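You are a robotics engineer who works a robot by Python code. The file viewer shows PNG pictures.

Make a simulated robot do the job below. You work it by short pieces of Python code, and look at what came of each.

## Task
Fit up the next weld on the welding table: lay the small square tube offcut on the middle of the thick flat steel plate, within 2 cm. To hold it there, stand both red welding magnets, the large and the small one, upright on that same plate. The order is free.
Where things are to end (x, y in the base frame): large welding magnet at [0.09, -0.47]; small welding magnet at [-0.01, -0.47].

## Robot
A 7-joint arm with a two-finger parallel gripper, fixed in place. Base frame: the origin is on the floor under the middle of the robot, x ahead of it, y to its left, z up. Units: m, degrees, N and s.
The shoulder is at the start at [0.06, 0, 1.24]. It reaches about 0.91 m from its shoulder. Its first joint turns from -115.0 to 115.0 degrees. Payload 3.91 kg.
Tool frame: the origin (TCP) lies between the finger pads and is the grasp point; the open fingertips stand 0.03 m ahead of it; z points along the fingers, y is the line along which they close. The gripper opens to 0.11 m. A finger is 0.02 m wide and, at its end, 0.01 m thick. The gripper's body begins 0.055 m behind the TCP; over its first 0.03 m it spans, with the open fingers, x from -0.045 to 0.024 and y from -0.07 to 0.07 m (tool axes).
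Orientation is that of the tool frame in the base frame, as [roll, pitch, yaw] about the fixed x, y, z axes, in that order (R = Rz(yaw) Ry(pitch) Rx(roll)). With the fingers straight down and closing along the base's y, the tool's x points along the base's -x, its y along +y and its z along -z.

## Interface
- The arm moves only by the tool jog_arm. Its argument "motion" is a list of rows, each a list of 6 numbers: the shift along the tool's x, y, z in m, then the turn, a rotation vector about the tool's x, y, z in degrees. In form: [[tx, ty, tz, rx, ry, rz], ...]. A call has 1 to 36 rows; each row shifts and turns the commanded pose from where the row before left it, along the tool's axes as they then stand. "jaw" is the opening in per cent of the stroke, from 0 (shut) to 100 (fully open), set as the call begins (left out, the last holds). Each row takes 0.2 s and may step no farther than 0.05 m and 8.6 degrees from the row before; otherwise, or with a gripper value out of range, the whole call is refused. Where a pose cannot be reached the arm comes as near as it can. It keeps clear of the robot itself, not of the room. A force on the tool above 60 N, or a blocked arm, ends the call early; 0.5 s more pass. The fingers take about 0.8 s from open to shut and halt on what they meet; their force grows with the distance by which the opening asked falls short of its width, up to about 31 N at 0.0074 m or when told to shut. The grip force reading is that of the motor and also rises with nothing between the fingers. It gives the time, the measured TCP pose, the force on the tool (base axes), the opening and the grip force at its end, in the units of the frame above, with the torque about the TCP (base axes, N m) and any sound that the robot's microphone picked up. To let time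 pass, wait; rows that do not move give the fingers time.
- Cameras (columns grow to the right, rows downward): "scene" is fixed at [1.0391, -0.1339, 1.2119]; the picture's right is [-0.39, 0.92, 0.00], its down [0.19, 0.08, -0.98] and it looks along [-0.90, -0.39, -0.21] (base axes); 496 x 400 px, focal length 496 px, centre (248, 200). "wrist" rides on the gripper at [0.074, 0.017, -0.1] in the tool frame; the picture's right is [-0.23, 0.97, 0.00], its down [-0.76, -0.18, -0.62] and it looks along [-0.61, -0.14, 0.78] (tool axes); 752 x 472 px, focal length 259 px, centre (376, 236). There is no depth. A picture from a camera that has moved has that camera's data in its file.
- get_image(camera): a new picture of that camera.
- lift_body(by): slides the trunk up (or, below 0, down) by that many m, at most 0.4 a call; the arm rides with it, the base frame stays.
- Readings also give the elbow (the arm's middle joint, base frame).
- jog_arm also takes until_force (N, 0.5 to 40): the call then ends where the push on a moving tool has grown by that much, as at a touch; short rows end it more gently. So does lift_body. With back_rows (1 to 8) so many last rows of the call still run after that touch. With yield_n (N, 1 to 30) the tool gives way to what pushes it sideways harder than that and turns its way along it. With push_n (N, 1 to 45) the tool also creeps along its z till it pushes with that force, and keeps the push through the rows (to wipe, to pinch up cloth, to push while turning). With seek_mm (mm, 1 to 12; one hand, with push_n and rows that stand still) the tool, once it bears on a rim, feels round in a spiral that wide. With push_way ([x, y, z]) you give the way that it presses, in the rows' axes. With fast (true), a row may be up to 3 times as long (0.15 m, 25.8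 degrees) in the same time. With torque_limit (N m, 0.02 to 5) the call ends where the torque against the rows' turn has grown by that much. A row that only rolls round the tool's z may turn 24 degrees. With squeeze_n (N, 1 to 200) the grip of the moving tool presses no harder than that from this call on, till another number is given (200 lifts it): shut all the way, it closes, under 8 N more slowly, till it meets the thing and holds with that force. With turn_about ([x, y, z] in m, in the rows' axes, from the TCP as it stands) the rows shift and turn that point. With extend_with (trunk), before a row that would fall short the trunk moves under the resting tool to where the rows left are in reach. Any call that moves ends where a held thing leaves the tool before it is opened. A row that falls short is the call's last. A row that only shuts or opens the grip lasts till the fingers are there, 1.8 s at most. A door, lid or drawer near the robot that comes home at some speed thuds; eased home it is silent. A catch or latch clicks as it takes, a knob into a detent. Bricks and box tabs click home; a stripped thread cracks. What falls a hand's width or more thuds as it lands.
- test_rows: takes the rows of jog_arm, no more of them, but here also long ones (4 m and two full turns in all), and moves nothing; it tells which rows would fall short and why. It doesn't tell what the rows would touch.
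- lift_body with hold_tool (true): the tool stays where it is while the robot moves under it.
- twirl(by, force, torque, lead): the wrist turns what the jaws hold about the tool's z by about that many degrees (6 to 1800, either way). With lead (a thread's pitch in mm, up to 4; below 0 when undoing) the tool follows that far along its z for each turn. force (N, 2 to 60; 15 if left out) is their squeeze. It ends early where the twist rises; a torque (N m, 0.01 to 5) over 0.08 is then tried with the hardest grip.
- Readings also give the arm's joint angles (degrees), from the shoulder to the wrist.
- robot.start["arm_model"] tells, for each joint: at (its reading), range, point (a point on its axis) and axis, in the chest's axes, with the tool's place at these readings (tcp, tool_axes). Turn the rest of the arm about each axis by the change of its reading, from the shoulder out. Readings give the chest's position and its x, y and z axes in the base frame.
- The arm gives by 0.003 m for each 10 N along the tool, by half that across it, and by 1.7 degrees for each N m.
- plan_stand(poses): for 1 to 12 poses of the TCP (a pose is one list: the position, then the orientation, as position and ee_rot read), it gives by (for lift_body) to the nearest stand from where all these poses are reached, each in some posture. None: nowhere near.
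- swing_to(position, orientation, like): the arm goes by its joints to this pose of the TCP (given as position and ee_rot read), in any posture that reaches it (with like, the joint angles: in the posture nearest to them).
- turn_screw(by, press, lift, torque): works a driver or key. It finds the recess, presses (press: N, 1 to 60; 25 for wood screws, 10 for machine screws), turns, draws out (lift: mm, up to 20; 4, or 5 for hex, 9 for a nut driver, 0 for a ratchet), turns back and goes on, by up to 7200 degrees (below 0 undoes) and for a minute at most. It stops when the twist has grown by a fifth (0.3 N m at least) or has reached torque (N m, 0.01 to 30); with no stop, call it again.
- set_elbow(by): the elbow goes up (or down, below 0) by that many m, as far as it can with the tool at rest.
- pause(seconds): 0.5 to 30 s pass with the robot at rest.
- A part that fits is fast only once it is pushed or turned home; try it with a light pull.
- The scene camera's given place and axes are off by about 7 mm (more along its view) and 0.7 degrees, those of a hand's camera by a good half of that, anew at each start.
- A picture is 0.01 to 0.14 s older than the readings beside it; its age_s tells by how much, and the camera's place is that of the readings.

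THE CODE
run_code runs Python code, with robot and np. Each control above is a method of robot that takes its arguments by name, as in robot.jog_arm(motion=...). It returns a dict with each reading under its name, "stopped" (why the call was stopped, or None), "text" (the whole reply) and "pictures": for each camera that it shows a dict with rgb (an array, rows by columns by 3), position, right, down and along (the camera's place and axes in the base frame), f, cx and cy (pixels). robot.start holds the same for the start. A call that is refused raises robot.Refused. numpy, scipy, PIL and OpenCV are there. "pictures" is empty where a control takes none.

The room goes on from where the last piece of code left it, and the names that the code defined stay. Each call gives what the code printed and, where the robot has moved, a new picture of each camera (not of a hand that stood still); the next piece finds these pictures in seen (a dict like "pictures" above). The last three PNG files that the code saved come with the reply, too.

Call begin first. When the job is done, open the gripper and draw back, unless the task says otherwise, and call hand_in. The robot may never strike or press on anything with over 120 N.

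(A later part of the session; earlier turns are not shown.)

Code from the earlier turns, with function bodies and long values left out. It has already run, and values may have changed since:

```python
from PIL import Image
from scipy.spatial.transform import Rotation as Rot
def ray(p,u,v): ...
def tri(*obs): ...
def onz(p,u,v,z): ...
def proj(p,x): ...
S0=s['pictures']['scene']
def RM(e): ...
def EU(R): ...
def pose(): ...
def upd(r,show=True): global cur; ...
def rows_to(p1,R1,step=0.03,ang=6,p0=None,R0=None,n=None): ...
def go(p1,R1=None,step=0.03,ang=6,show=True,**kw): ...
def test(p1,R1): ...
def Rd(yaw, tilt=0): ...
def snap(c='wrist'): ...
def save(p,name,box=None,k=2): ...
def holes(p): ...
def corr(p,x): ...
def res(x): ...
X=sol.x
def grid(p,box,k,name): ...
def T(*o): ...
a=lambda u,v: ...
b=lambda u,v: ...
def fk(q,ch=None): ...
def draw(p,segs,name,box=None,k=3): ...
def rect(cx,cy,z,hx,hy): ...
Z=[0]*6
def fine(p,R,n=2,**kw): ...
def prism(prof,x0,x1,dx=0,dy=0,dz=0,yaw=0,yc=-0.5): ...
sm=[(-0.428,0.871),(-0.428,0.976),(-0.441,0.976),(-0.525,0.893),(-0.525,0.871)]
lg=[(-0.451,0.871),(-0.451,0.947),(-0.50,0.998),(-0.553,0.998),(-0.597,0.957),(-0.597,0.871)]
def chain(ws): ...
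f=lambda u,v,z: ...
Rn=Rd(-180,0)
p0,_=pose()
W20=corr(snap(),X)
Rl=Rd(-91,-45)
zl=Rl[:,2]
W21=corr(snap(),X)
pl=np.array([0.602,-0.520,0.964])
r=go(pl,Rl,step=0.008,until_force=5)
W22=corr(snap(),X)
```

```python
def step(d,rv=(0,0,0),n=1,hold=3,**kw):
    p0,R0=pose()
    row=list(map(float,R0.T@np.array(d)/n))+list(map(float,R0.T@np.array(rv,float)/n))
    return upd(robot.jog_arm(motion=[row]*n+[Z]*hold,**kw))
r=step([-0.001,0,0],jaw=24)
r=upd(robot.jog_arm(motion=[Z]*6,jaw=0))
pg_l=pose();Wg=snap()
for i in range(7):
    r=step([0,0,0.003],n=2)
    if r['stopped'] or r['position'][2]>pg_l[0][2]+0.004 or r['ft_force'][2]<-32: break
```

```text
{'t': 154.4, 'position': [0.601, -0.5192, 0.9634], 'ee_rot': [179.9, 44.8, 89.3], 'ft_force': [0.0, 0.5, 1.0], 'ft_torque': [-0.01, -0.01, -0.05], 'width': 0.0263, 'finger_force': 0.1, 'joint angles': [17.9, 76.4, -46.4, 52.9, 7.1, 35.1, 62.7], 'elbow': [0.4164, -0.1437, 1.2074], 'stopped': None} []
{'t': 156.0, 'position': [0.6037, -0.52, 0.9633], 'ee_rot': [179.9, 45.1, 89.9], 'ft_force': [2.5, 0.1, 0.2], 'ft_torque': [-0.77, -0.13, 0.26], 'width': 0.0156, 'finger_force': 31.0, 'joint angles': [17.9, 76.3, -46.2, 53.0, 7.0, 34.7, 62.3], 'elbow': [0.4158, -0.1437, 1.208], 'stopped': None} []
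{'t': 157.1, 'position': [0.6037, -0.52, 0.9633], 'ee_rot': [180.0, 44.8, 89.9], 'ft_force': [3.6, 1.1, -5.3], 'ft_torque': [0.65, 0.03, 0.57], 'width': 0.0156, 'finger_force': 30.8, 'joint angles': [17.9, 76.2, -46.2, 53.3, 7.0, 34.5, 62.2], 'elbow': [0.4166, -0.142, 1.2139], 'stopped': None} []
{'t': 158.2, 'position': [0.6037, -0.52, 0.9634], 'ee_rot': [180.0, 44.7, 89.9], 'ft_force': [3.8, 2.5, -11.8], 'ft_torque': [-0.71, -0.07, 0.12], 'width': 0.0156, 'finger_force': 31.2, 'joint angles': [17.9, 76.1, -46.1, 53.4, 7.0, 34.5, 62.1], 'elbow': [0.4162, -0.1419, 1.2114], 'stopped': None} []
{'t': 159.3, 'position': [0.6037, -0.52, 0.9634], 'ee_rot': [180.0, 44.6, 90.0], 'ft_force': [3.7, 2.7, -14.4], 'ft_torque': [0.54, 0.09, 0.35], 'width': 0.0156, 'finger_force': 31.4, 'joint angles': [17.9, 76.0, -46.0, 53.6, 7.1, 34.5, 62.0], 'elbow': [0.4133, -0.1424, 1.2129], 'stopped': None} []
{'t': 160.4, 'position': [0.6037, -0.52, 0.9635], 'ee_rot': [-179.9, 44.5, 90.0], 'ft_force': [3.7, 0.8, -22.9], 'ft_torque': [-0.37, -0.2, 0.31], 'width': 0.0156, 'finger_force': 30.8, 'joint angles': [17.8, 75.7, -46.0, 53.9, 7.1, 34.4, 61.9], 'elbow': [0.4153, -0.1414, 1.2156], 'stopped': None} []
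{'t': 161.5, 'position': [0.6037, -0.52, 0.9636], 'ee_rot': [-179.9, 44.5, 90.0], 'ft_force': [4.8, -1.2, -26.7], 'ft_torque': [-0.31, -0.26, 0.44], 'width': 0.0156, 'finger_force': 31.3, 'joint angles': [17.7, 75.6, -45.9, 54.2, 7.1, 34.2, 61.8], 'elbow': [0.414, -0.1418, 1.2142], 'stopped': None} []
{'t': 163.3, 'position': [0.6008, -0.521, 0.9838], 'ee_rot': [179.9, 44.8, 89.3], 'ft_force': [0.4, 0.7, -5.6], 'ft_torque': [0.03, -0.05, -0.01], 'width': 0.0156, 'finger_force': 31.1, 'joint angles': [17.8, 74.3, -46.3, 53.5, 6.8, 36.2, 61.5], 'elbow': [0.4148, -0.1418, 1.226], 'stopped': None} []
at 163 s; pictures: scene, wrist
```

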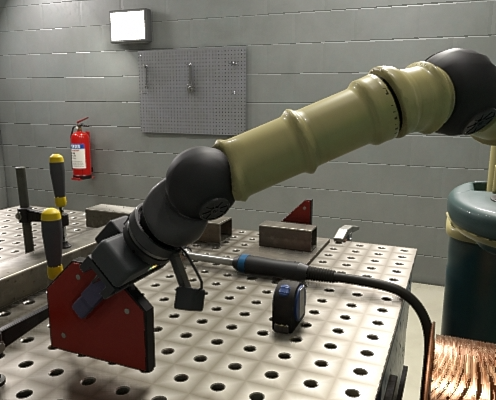

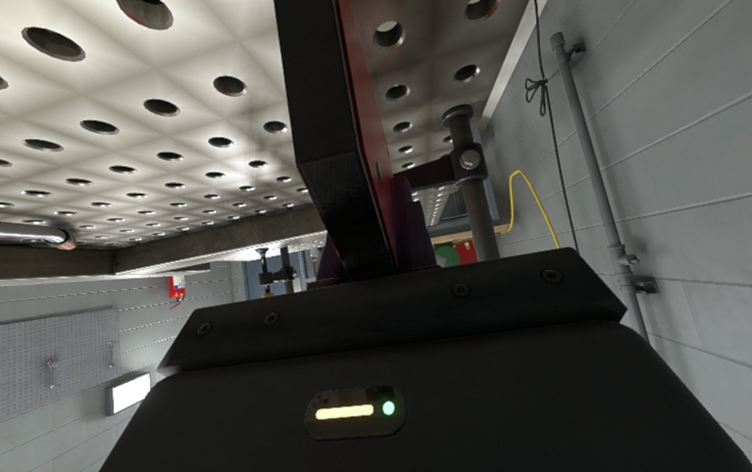

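```python
r=go([0.601,-0.50,1.03],Rl,step=0.01)
assert not r['stopped']
r=go([0.58,-0.475,1.08],Rl,step=0.012)
assert not r['stopped']
r=upd(robot.pause(seconds=0.6))
Rq=Rot.from_euler('z',0.3,degrees=True).as_matrix()@RM([180,44.7,89.9])
print(robot.test_rows(motion=chain([([0.3,-0.49,1.08],Rq),([0.09,-0.467,1.08],Rq),([0.09,-0.467,0.972],Rq),([0.09,-0.45,1.07],Rq),([0.09,-0.47,1.13],Rd(-90,0))]))['text'])
Wh=snap()
Image.fromarray(np.hstack([Wg['rgb'][0:300,250:450],Wh['rgb'][0:300,250:450]])).resize((1200,900),Image.BICUBIC).point(lambda v:255*(v/255)**0.5).save('a.png')
```

```text
{'t': 165.1, 'position': [0.6034, -0.4996, 1.0314], 'ee_rot': [-179.4, 44.9, 89.3], 'ft_force': [0.2, -0.3, -5.5], 'ft_torque': [0.03, -0.03, 0.02], 'width': 0.0156, 'finger_force': 30.9, 'joint angles': [14.6, 69.2, -47.4, 57.1, 5.9, 38.9, 60.7], 'elbow': [0.4124, -0.1208, 1.2566], 'stopped': None} []
{'t': 166.6, 'position': [0.5776, -0.4752, 1.0774], 'ee_rot': [179.8, 44.9, 88.8], 'ft_force': [0.5, -0.2, -6.0], 'ft_torque': [0.01, 0.0, 0.03], 'width': 0.0156, 'finger_force': 30.6, 'joint angles': [9.4, 60.6, -49.1, 69.5, 4.5, 35.4, 58.9], 'elbow': [0.3999, -0.0833, 1.3119], 'stopped': None} []
{'t': 167.2, 'position': [0.5778, -0.4751, 1.0773], 'ee_rot': [179.8, 45.0, 88.6], 'ft_force': [-0.3, -0.3, -6.2], 'ft_torque': [0.03, 0.0, -0.03], 'width': 0.0156, 'finger_force': 31.4, 'joint angles': [9.4, 60.7, -49.1, 69.5, 4.5, 35.4, 58.9], 'elbow': [0.4017, -0.0864, 1.313], 'stopped': None} []
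every row is in reach
at 167 s; pictures: scene, wrist, a.png
```

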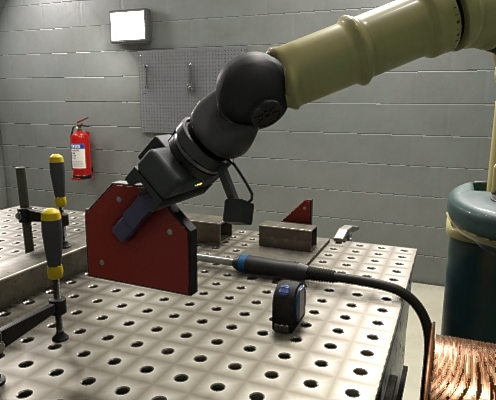

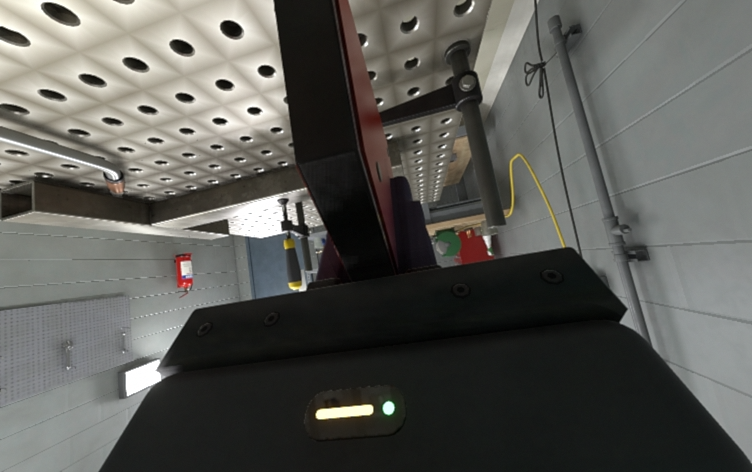

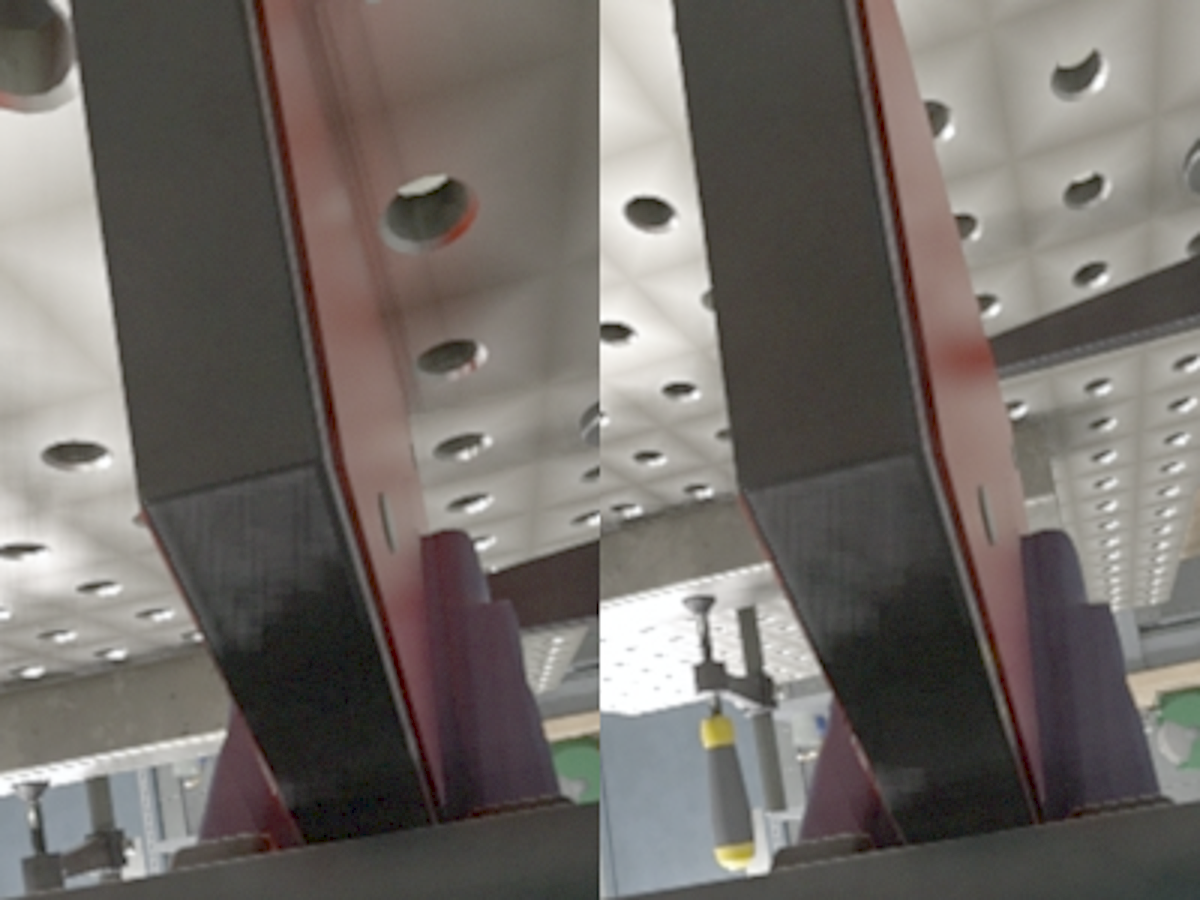

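```python
Rq=RM([180,44.6,90.0])
r=go([0.3,-0.49,1.085],Rq,step=0.018)
assert not r['stopped']
r=go([0.09,-0.467,1.08],Rq,step=0.012)
assert not r['stopped']
r=upd(robot.pause(seconds=0.6))
```

```text
{'t': 170.9, 'position': [0.2997, -0.4915, 1.0846], 'ee_rot': [-179.9, 44.5, 90.0], 'ft_force': [0.5, 0.6, -6.7], 'ft_torque': [0.02, 0.0, -0.02], 'width': 0.0156, 'finger_force': 31.2, 'joint angles': [20.5, 36.5, -46.8, 117.9, -3.8, -2.6, 41.8], 'elbow': [0.2851, -0.1137, 1.4413], 'stopped': None} []
{'t': 175.1, 'position': [0.0899, -0.4677, 1.0806], 'ee_rot': [179.7, 45.0, 90.3], 'ft_force': [0.5, -0.2, -6.6], 'ft_torque': [0.02, -0.02, 0.0], 'width': 0.0156, 'finger_force': 31.1, 'joint angles': [52.3, 23.7, -39.0, 137.0, -25.6, -23.8, 34.7], 'elbow': [0.1512, -0.1581, 1.4875], 'stopped': None} []
{'t': 175.7, 'position': [0.0898, -0.4678, 1.0805], 'ee_rot': [179.7, 45.0, 90.3], 'ft_force': [-0.1, 0.3, -5.4], 'ft_torque': [0.03, 0.02, -0.02], 'width': 0.0156, 'finger_force': 30.8, 'joint angles': [52.2, 23.7, -39.0, 137.0, -25.6, -23.8, 34.7], 'elbow': [0.1512, -0.1581, 1.4875], 'stopped': None} []
at 176 s; pictures: scene, wrist
```

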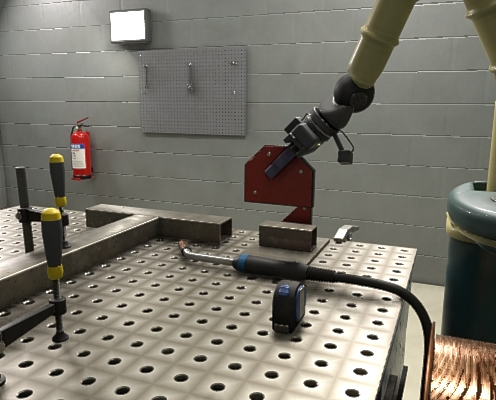

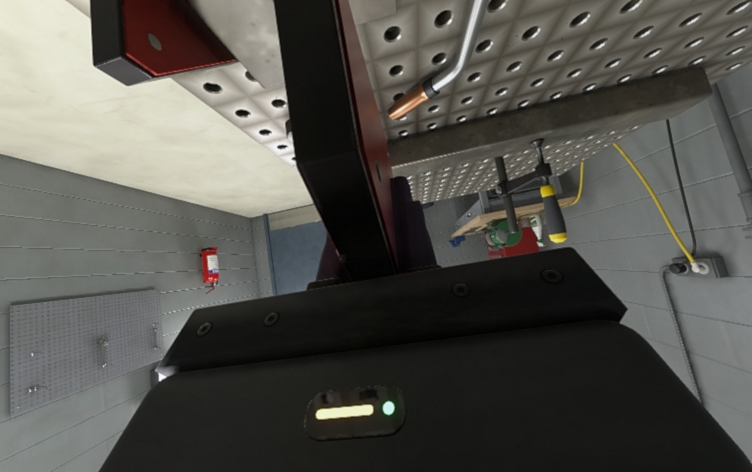

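```python
r=go([0.09,-0.466,0.99],Rq,step=0.006,until_force=6)
assert not r['stopped']
fine([0.09,-0.466,0.99],Rq)
save(snap('scene'),'a.png',(220,150,380,290),6)
r=step([0,0,-0.0225],n=15,hold=0,until_force=6)
r=upd(robot.pause(seconds=0.8))
save(snap('scene'),'b.png',(220,150,380,290),6)
```

```text
{'t': 179.8, 'position': [0.0904, -0.4668, 0.9913], 'ee_rot': [179.8, 44.6, 90.0], 'ft_force': [1.0, 0.2, -5.7], 'ft_torque': [0.01, 0.0, 0.01], 'width': 0.0156, 'finger_force': 31.0, 'joint angles': [55.2, 40.4, -36.2, 139.1, -18.9, -40.9, 34.5], 'elbow': [0.1996, -0.24, 1.4186], 'stopped': None} []
{'t': 181.6, 'position': [0.0894, -0.4657, 0.9903], 'ee_rot': [-179.7, 44.6, 89.9], 'ft_force': [0.8, 0.0, -5.5], 'ft_torque': [0.0, -0.03, 0.0], 'width': 0.0156, 'finger_force': 30.8, 'joint angles': [54.8, 40.7, -36.5, 139.2, -18.2, -40.7, 34.3], 'elbow': [0.2056, -0.2395, 1.4151], 'stopped': None} []
{'t': 184.2, 'position': [0.088, -0.4641, 0.9746], 'ee_rot': [-179.8, 44.5, 89.8], 'ft_force': [0.9, 0.7, -6.2], 'ft_torque': [0.01, 0.01, 0.02], 'width': 0.0156, 'finger_force': 31.2, 'joint angles': [55.4, 43.5, -35.7, 139.2, -17.1, -43.4, 34.4], 'elbow': [0.2058, -0.2527, 1.4039], 'stopped': "stopped in row 11: the force on the tool changed by as much as was asked; the commanded pose now lies on the row's line, as far along as the tool got"} []
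{'t': 185.0, 'position': [0.0879, -0.4641, 0.9746], 'ee_rot': [-179.7, 44.5, 90.0], 'ft_force': [-0.5, 0.2, -6.3], 'ft_torque': [0.01, -0.02, 0.01], 'width': 0.0156, 'finger_force': 31.2, 'joint angles': [55.4, 43.5, -35.7, 139.2, -17.1, -43.4, 34.4], 'elbow': [0.2058, -0.2527, 1.4039], 'stopped': None} []
at 185 s; pictures: scene, wrist, a.png, b.png
```

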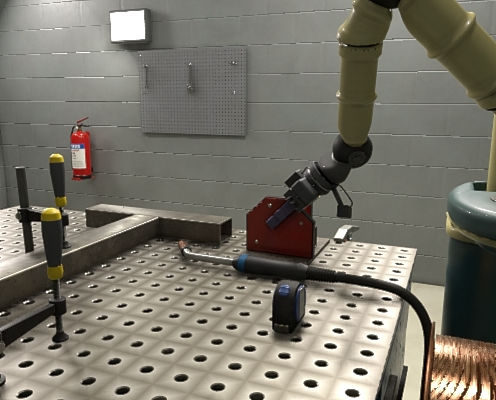

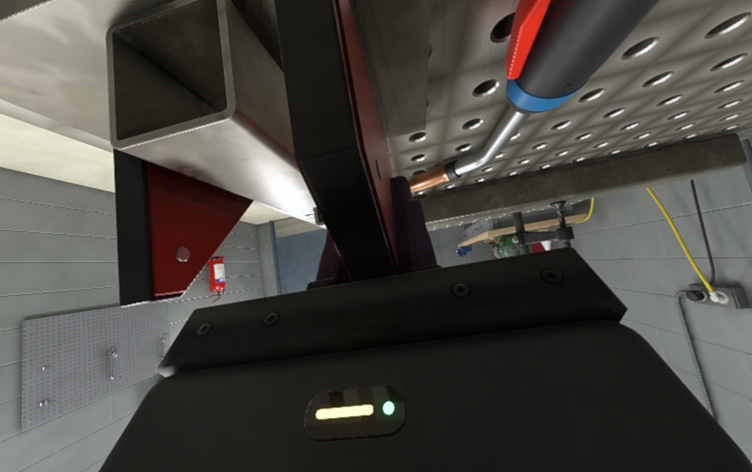

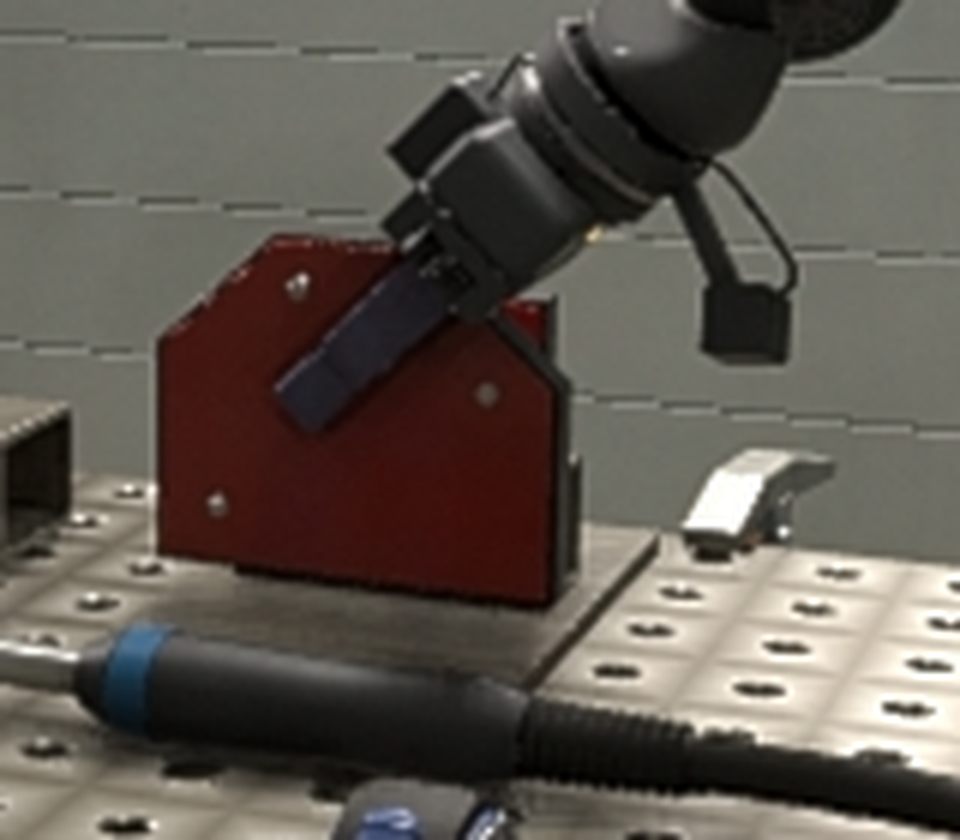

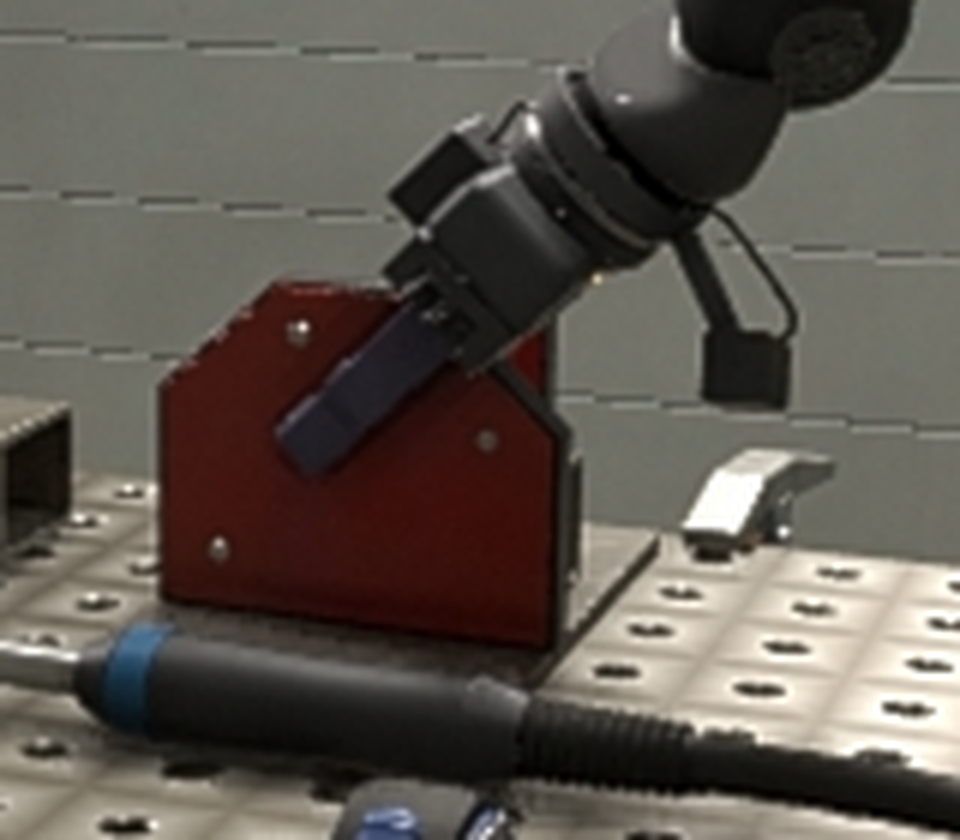

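```python
r=step([0.0015,-0.002,0.0],hold=3)
for i in range(8):
    r=step([0,0,-0.0012],hold=4)
    if r['stopped'] or r['ft_force'][2]>2: break
```

```text
{'t': 185.9, 'position': [0.0906, -0.4656, 0.9742], 'ee_rot': [-179.7, 44.5, 89.8], 'ft_force': [-0.4, -1.2, -4.1], 'ft_torque': [-0.12, -0.01, -0.02], 'width': 0.0156, 'finger_force': 31.2, 'joint angles': [55.3, 43.6, -35.7, 139.0, -16.9, -43.2, 34.4], 'elbow': [0.2069, -0.2511, 1.4026], 'stopped': None} []
{'t': 187.0, 'position': [0.0907, -0.4659, 0.9742], 'ee_rot': [-179.8, 44.7, 89.8], 'ft_force': [-0.3, -1.5, 2.6], 'ft_torque': [-0.32, -0.03, -0.03], 'width': 0.0156, 'finger_force': 31.3, 'joint angles': [55.3, 43.7, -35.6, 139.0, -16.7, -43.5, 34.4], 'elbow': [0.2056, -0.2496, 1.4027], 'stopped': None} []
at 187 s; pictures: scene, wrist
```

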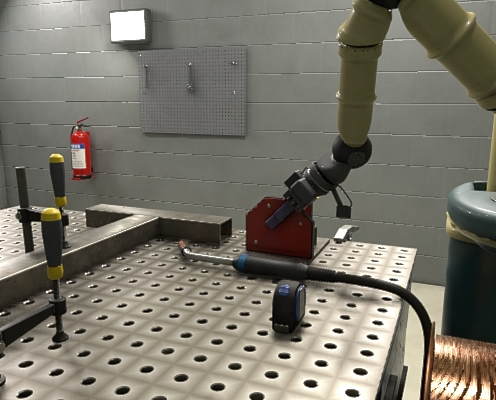

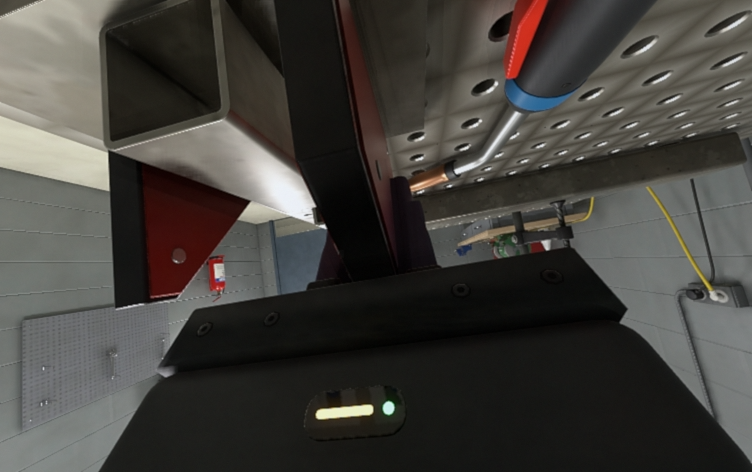

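```python
r=upd(robot.jog_arm(motion=[Z]*5,jaw=28))
p0,R0=pose()
r=go([p0[0],p0[1]+0.012,1.07],R0,step=0.008,until_force=6)
assert not r['stopped']
r=go([0.09,-0.46,1.11],Rd(-90,-30),step=0.012,ang=4)
r=go([0.04,-0.47,1.14],Rd(-90,8),step=0.015,ang=5,jaw=100)
r=upd(robot.pause(seconds=1.5))
W23=corr(snap(),X)
draw(W23,[rect(0.03,-0.472,0.881,0.1,0.075),rect(0.032,-0.469,0.93,0.025,0.06)]+prism(sm,-0.0175,-0.002,dy=0,dz=0.01)+prism(lg,0.082,0.098,dy=0.054,dz=0.01),'a.png',(230,20,530,260),4)
save(snap('scene'),'b.png',(220,150,380,290),6)
```

```text
{'t': 189.3, 'position': [0.0907, -0.4658, 0.9739], 'ee_rot': [-179.8, 44.6, 89.9], 'ft_force': [0.5, 0.1, 0.1], 'ft_torque': [0.0, -0.05, 0.0], 'width': 0.0306, 'finger_force': 0.1, 'joint angles': [55.3, 43.7, -35.6, 139.0, -16.8, -43.4, 34.4], 'elbow': [0.2072, -0.251, 1.4034], 'stopped': None} []
{'t': 193.6, 'position': [0.0895, -0.4558, 1.07], 'ee_rot': [-179.8, 44.6, 89.9], 'ft_force': [0.5, -0.1, -0.7], 'ft_torque': [0.03, 0.02, -0.05], 'width': 0.0306, 'finger_force': 0.1, 'joint angles': [51.2, 25.0, -39.6, 139.4, -21.7, -26.2, 32.1], 'elbow': [0.1619, -0.1624, 1.4838], 'stopped': None} []
{'t': 195.0, 'position': [0.0905, -0.4587, 1.1105], 'ee_rot': [-179.7, 30.0, 89.8], 'ft_force': [-0.2, 0.1, 0.4], 'ft_torque': [-0.02, 0.0, 0.01], 'width': 0.0306, 'finger_force': 0.1, 'joint angles': [94.1, 15.2, 10.7, 126.8, -35.7, 10.2, 39.3], 'elbow': [0.0571, -0.1379, 1.5094], 'stopped': None} []
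{'t': 197.1, 'position': [0.0401, -0.4698, 1.1371], 'ee_rot': [-180.0, -8.0, 90.1], 'ft_force': [-0.1, -0.3, -0.4], 'ft_torque': [0.01, 0.01, 0.01], 'width': 0.1102, 'finger_force': 0.0, 'joint angles': [96.1, 27.7, 5.4, 93.5, -3.0, 66.9, 0.1], 'elbow': [0.041, -0.2144, 1.4669], 'stopped': None} []
{'t': 198.6, 'position': [0.0401, -0.4699, 1.1368], 'ee_rot': [-180.0, -7.9, 90.1], 'ft_force': [-0.4, 1.0, 0.4], 'ft_torque': [-0.04, -0.02, -0.02], 'width': 0.1102, 'finger_force': 0.0, 'joint angles': [96.1, 27.7, 5.4, 93.6, -3.0, 66.8, 0.2], 'elbow': [0.041, -0.2144, 1.4669], 'stopped': None} []
at 199 s; pictures: scene, wrist, a.png, b.png
```

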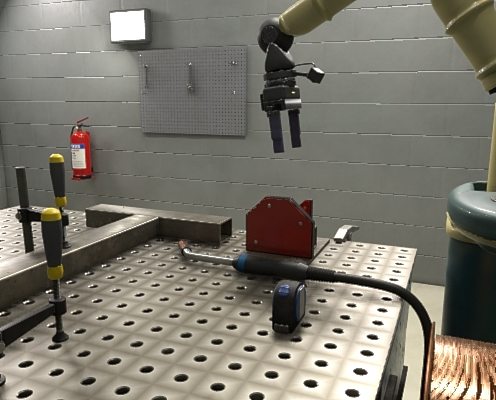

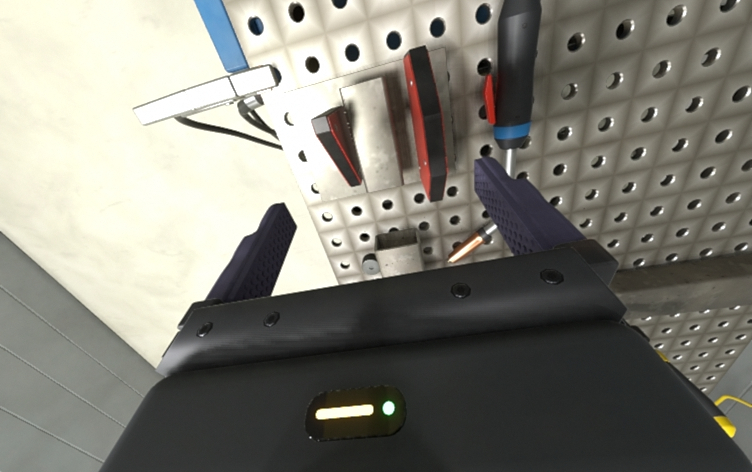

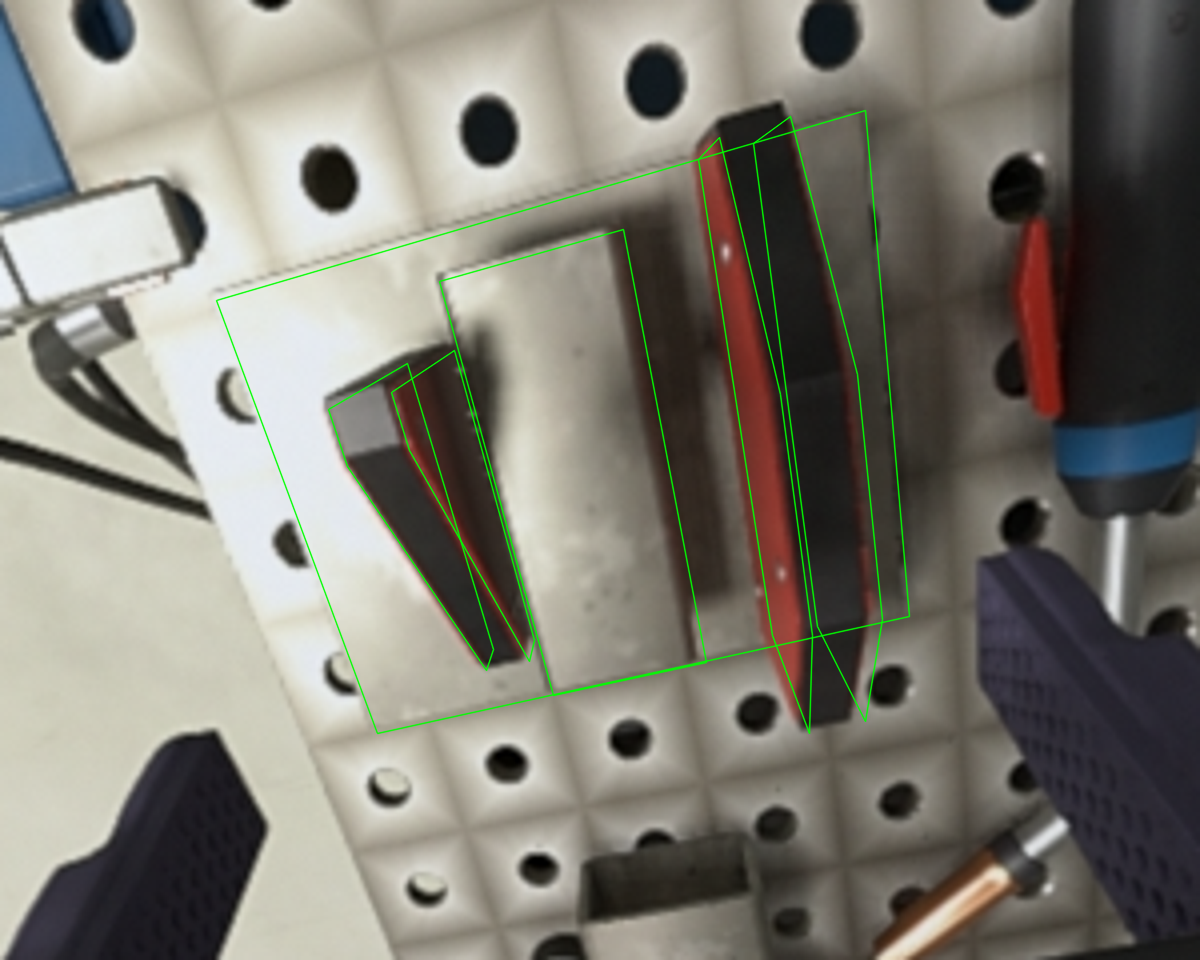

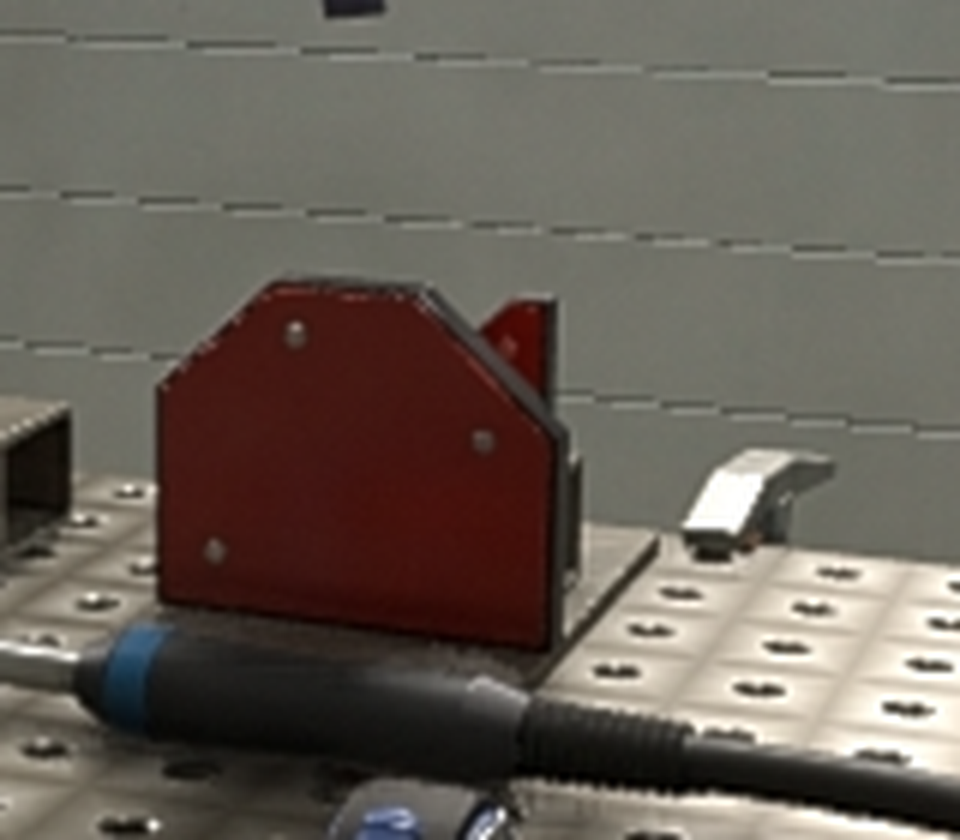

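```python
r=go([0.2,-0.45,1.22],Rd(-90,10),step=0.02)
r=upd(robot.pause(seconds=3))
Sf=snap('scene');Wf=corr(snap(),X)
Image.fromarray(np.vstack([S0['rgb'][140:400],Sf['rgb'][140:400]])).resize((1240,1300),Image.LANCZOS).save('a.png')
draw(Wf,[rect(0.032,-0.469,0.93,0.025,0.06)]+prism(sm,-0.0175,-0.002,dy=0,dz=0.01)+prism(lg,0.082,0.098,dy=0.054,dz=0.01),'b.png',(130,20,530,300),3)
```

```text
{'t': 201.0, 'position': [0.1995, -0.451, 1.2214], 'ee_rot': [180.0, -10.2, 90.0], 'ft_force': [0.2, 0.5, -0.7], 'ft_torque': [-0.01, -0.01, 0.01], 'width': 0.1102, 'finger_force': 0.1, 'joint angles': [79.4, 25.3, 7.9, 81.9, -0.1, 82.8, 18.0], 'elbow': [0.0997, -0.1988, 1.4772], 'stopped': None} []
{'t': 204.0, 'position': [0.1993, -0.4512, 1.2211], 'ee_rot': [180.0, -10.2, 90.0], 'ft_force': [-0.1, 0.3, 0.3], 'ft_torque': [0.02, 0.01, 0.02], 'width': 0.1102, 'finger_force': 0.0, 'joint angles': [79.4, 25.3, 7.9, 82.0, -0.1, 82.7, 17.9], 'elbow': [0.0997, -0.1988, 1.4772], 'stopped': None} []
at 204 s; pictures: scene, wrist, a.png, b.png
```

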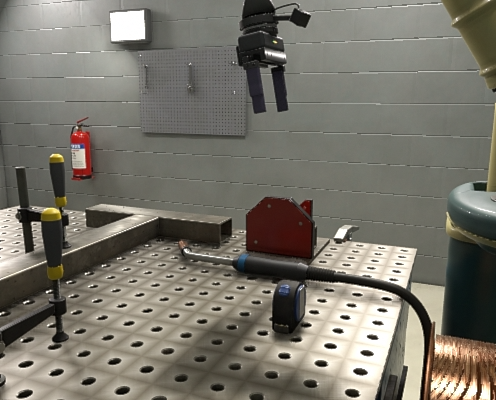

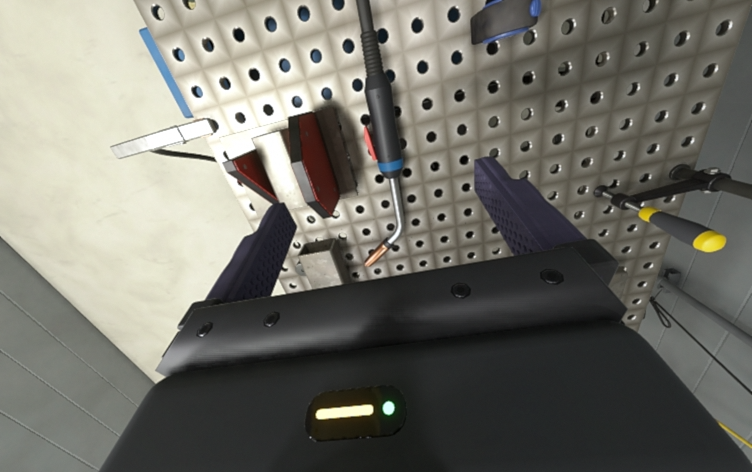

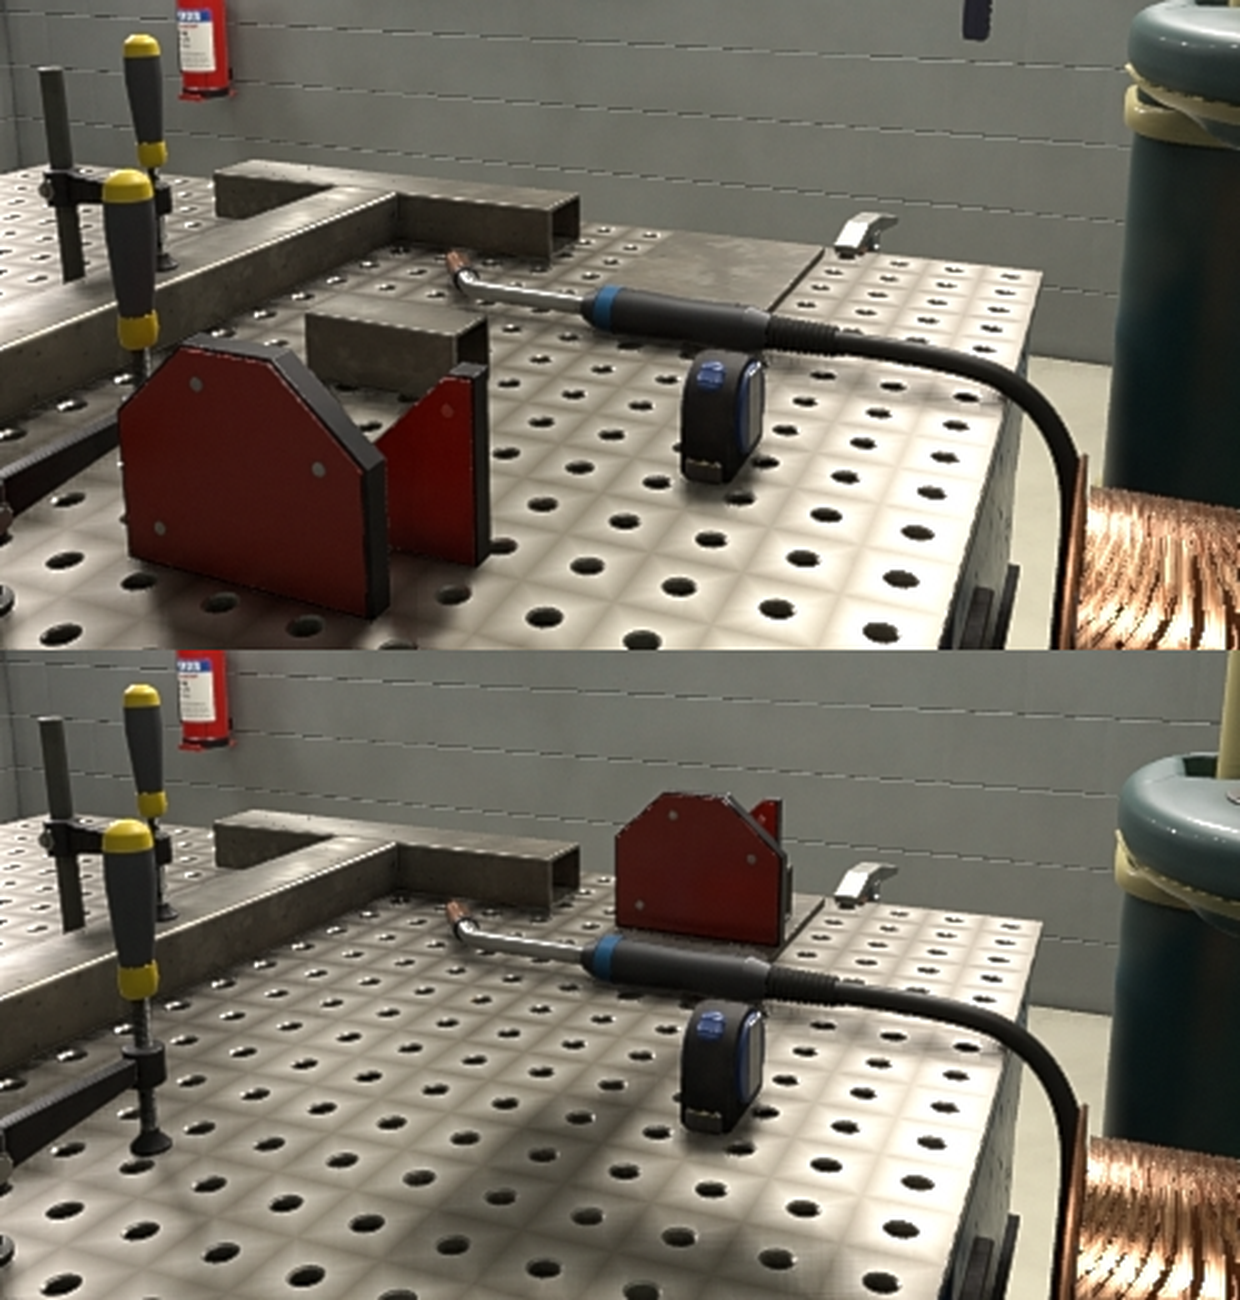

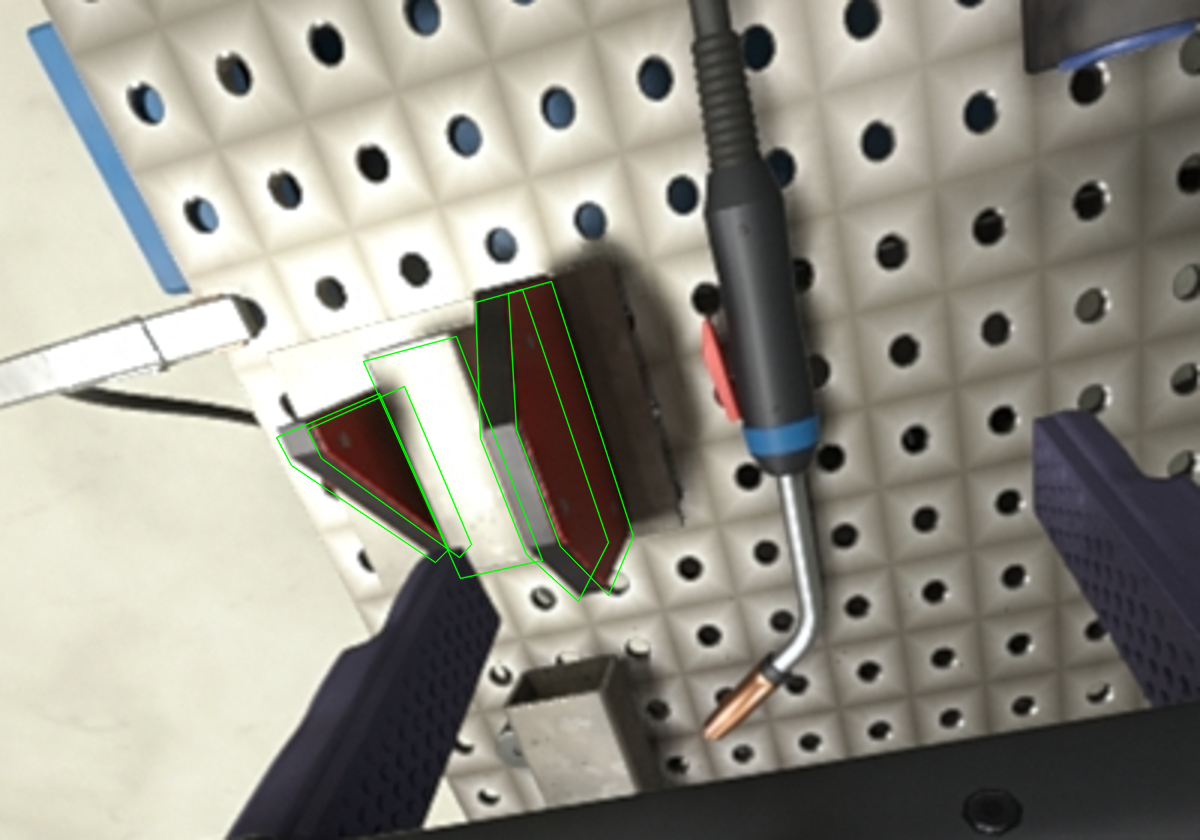

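Request:
hand_in()

```text
Handed in.
```

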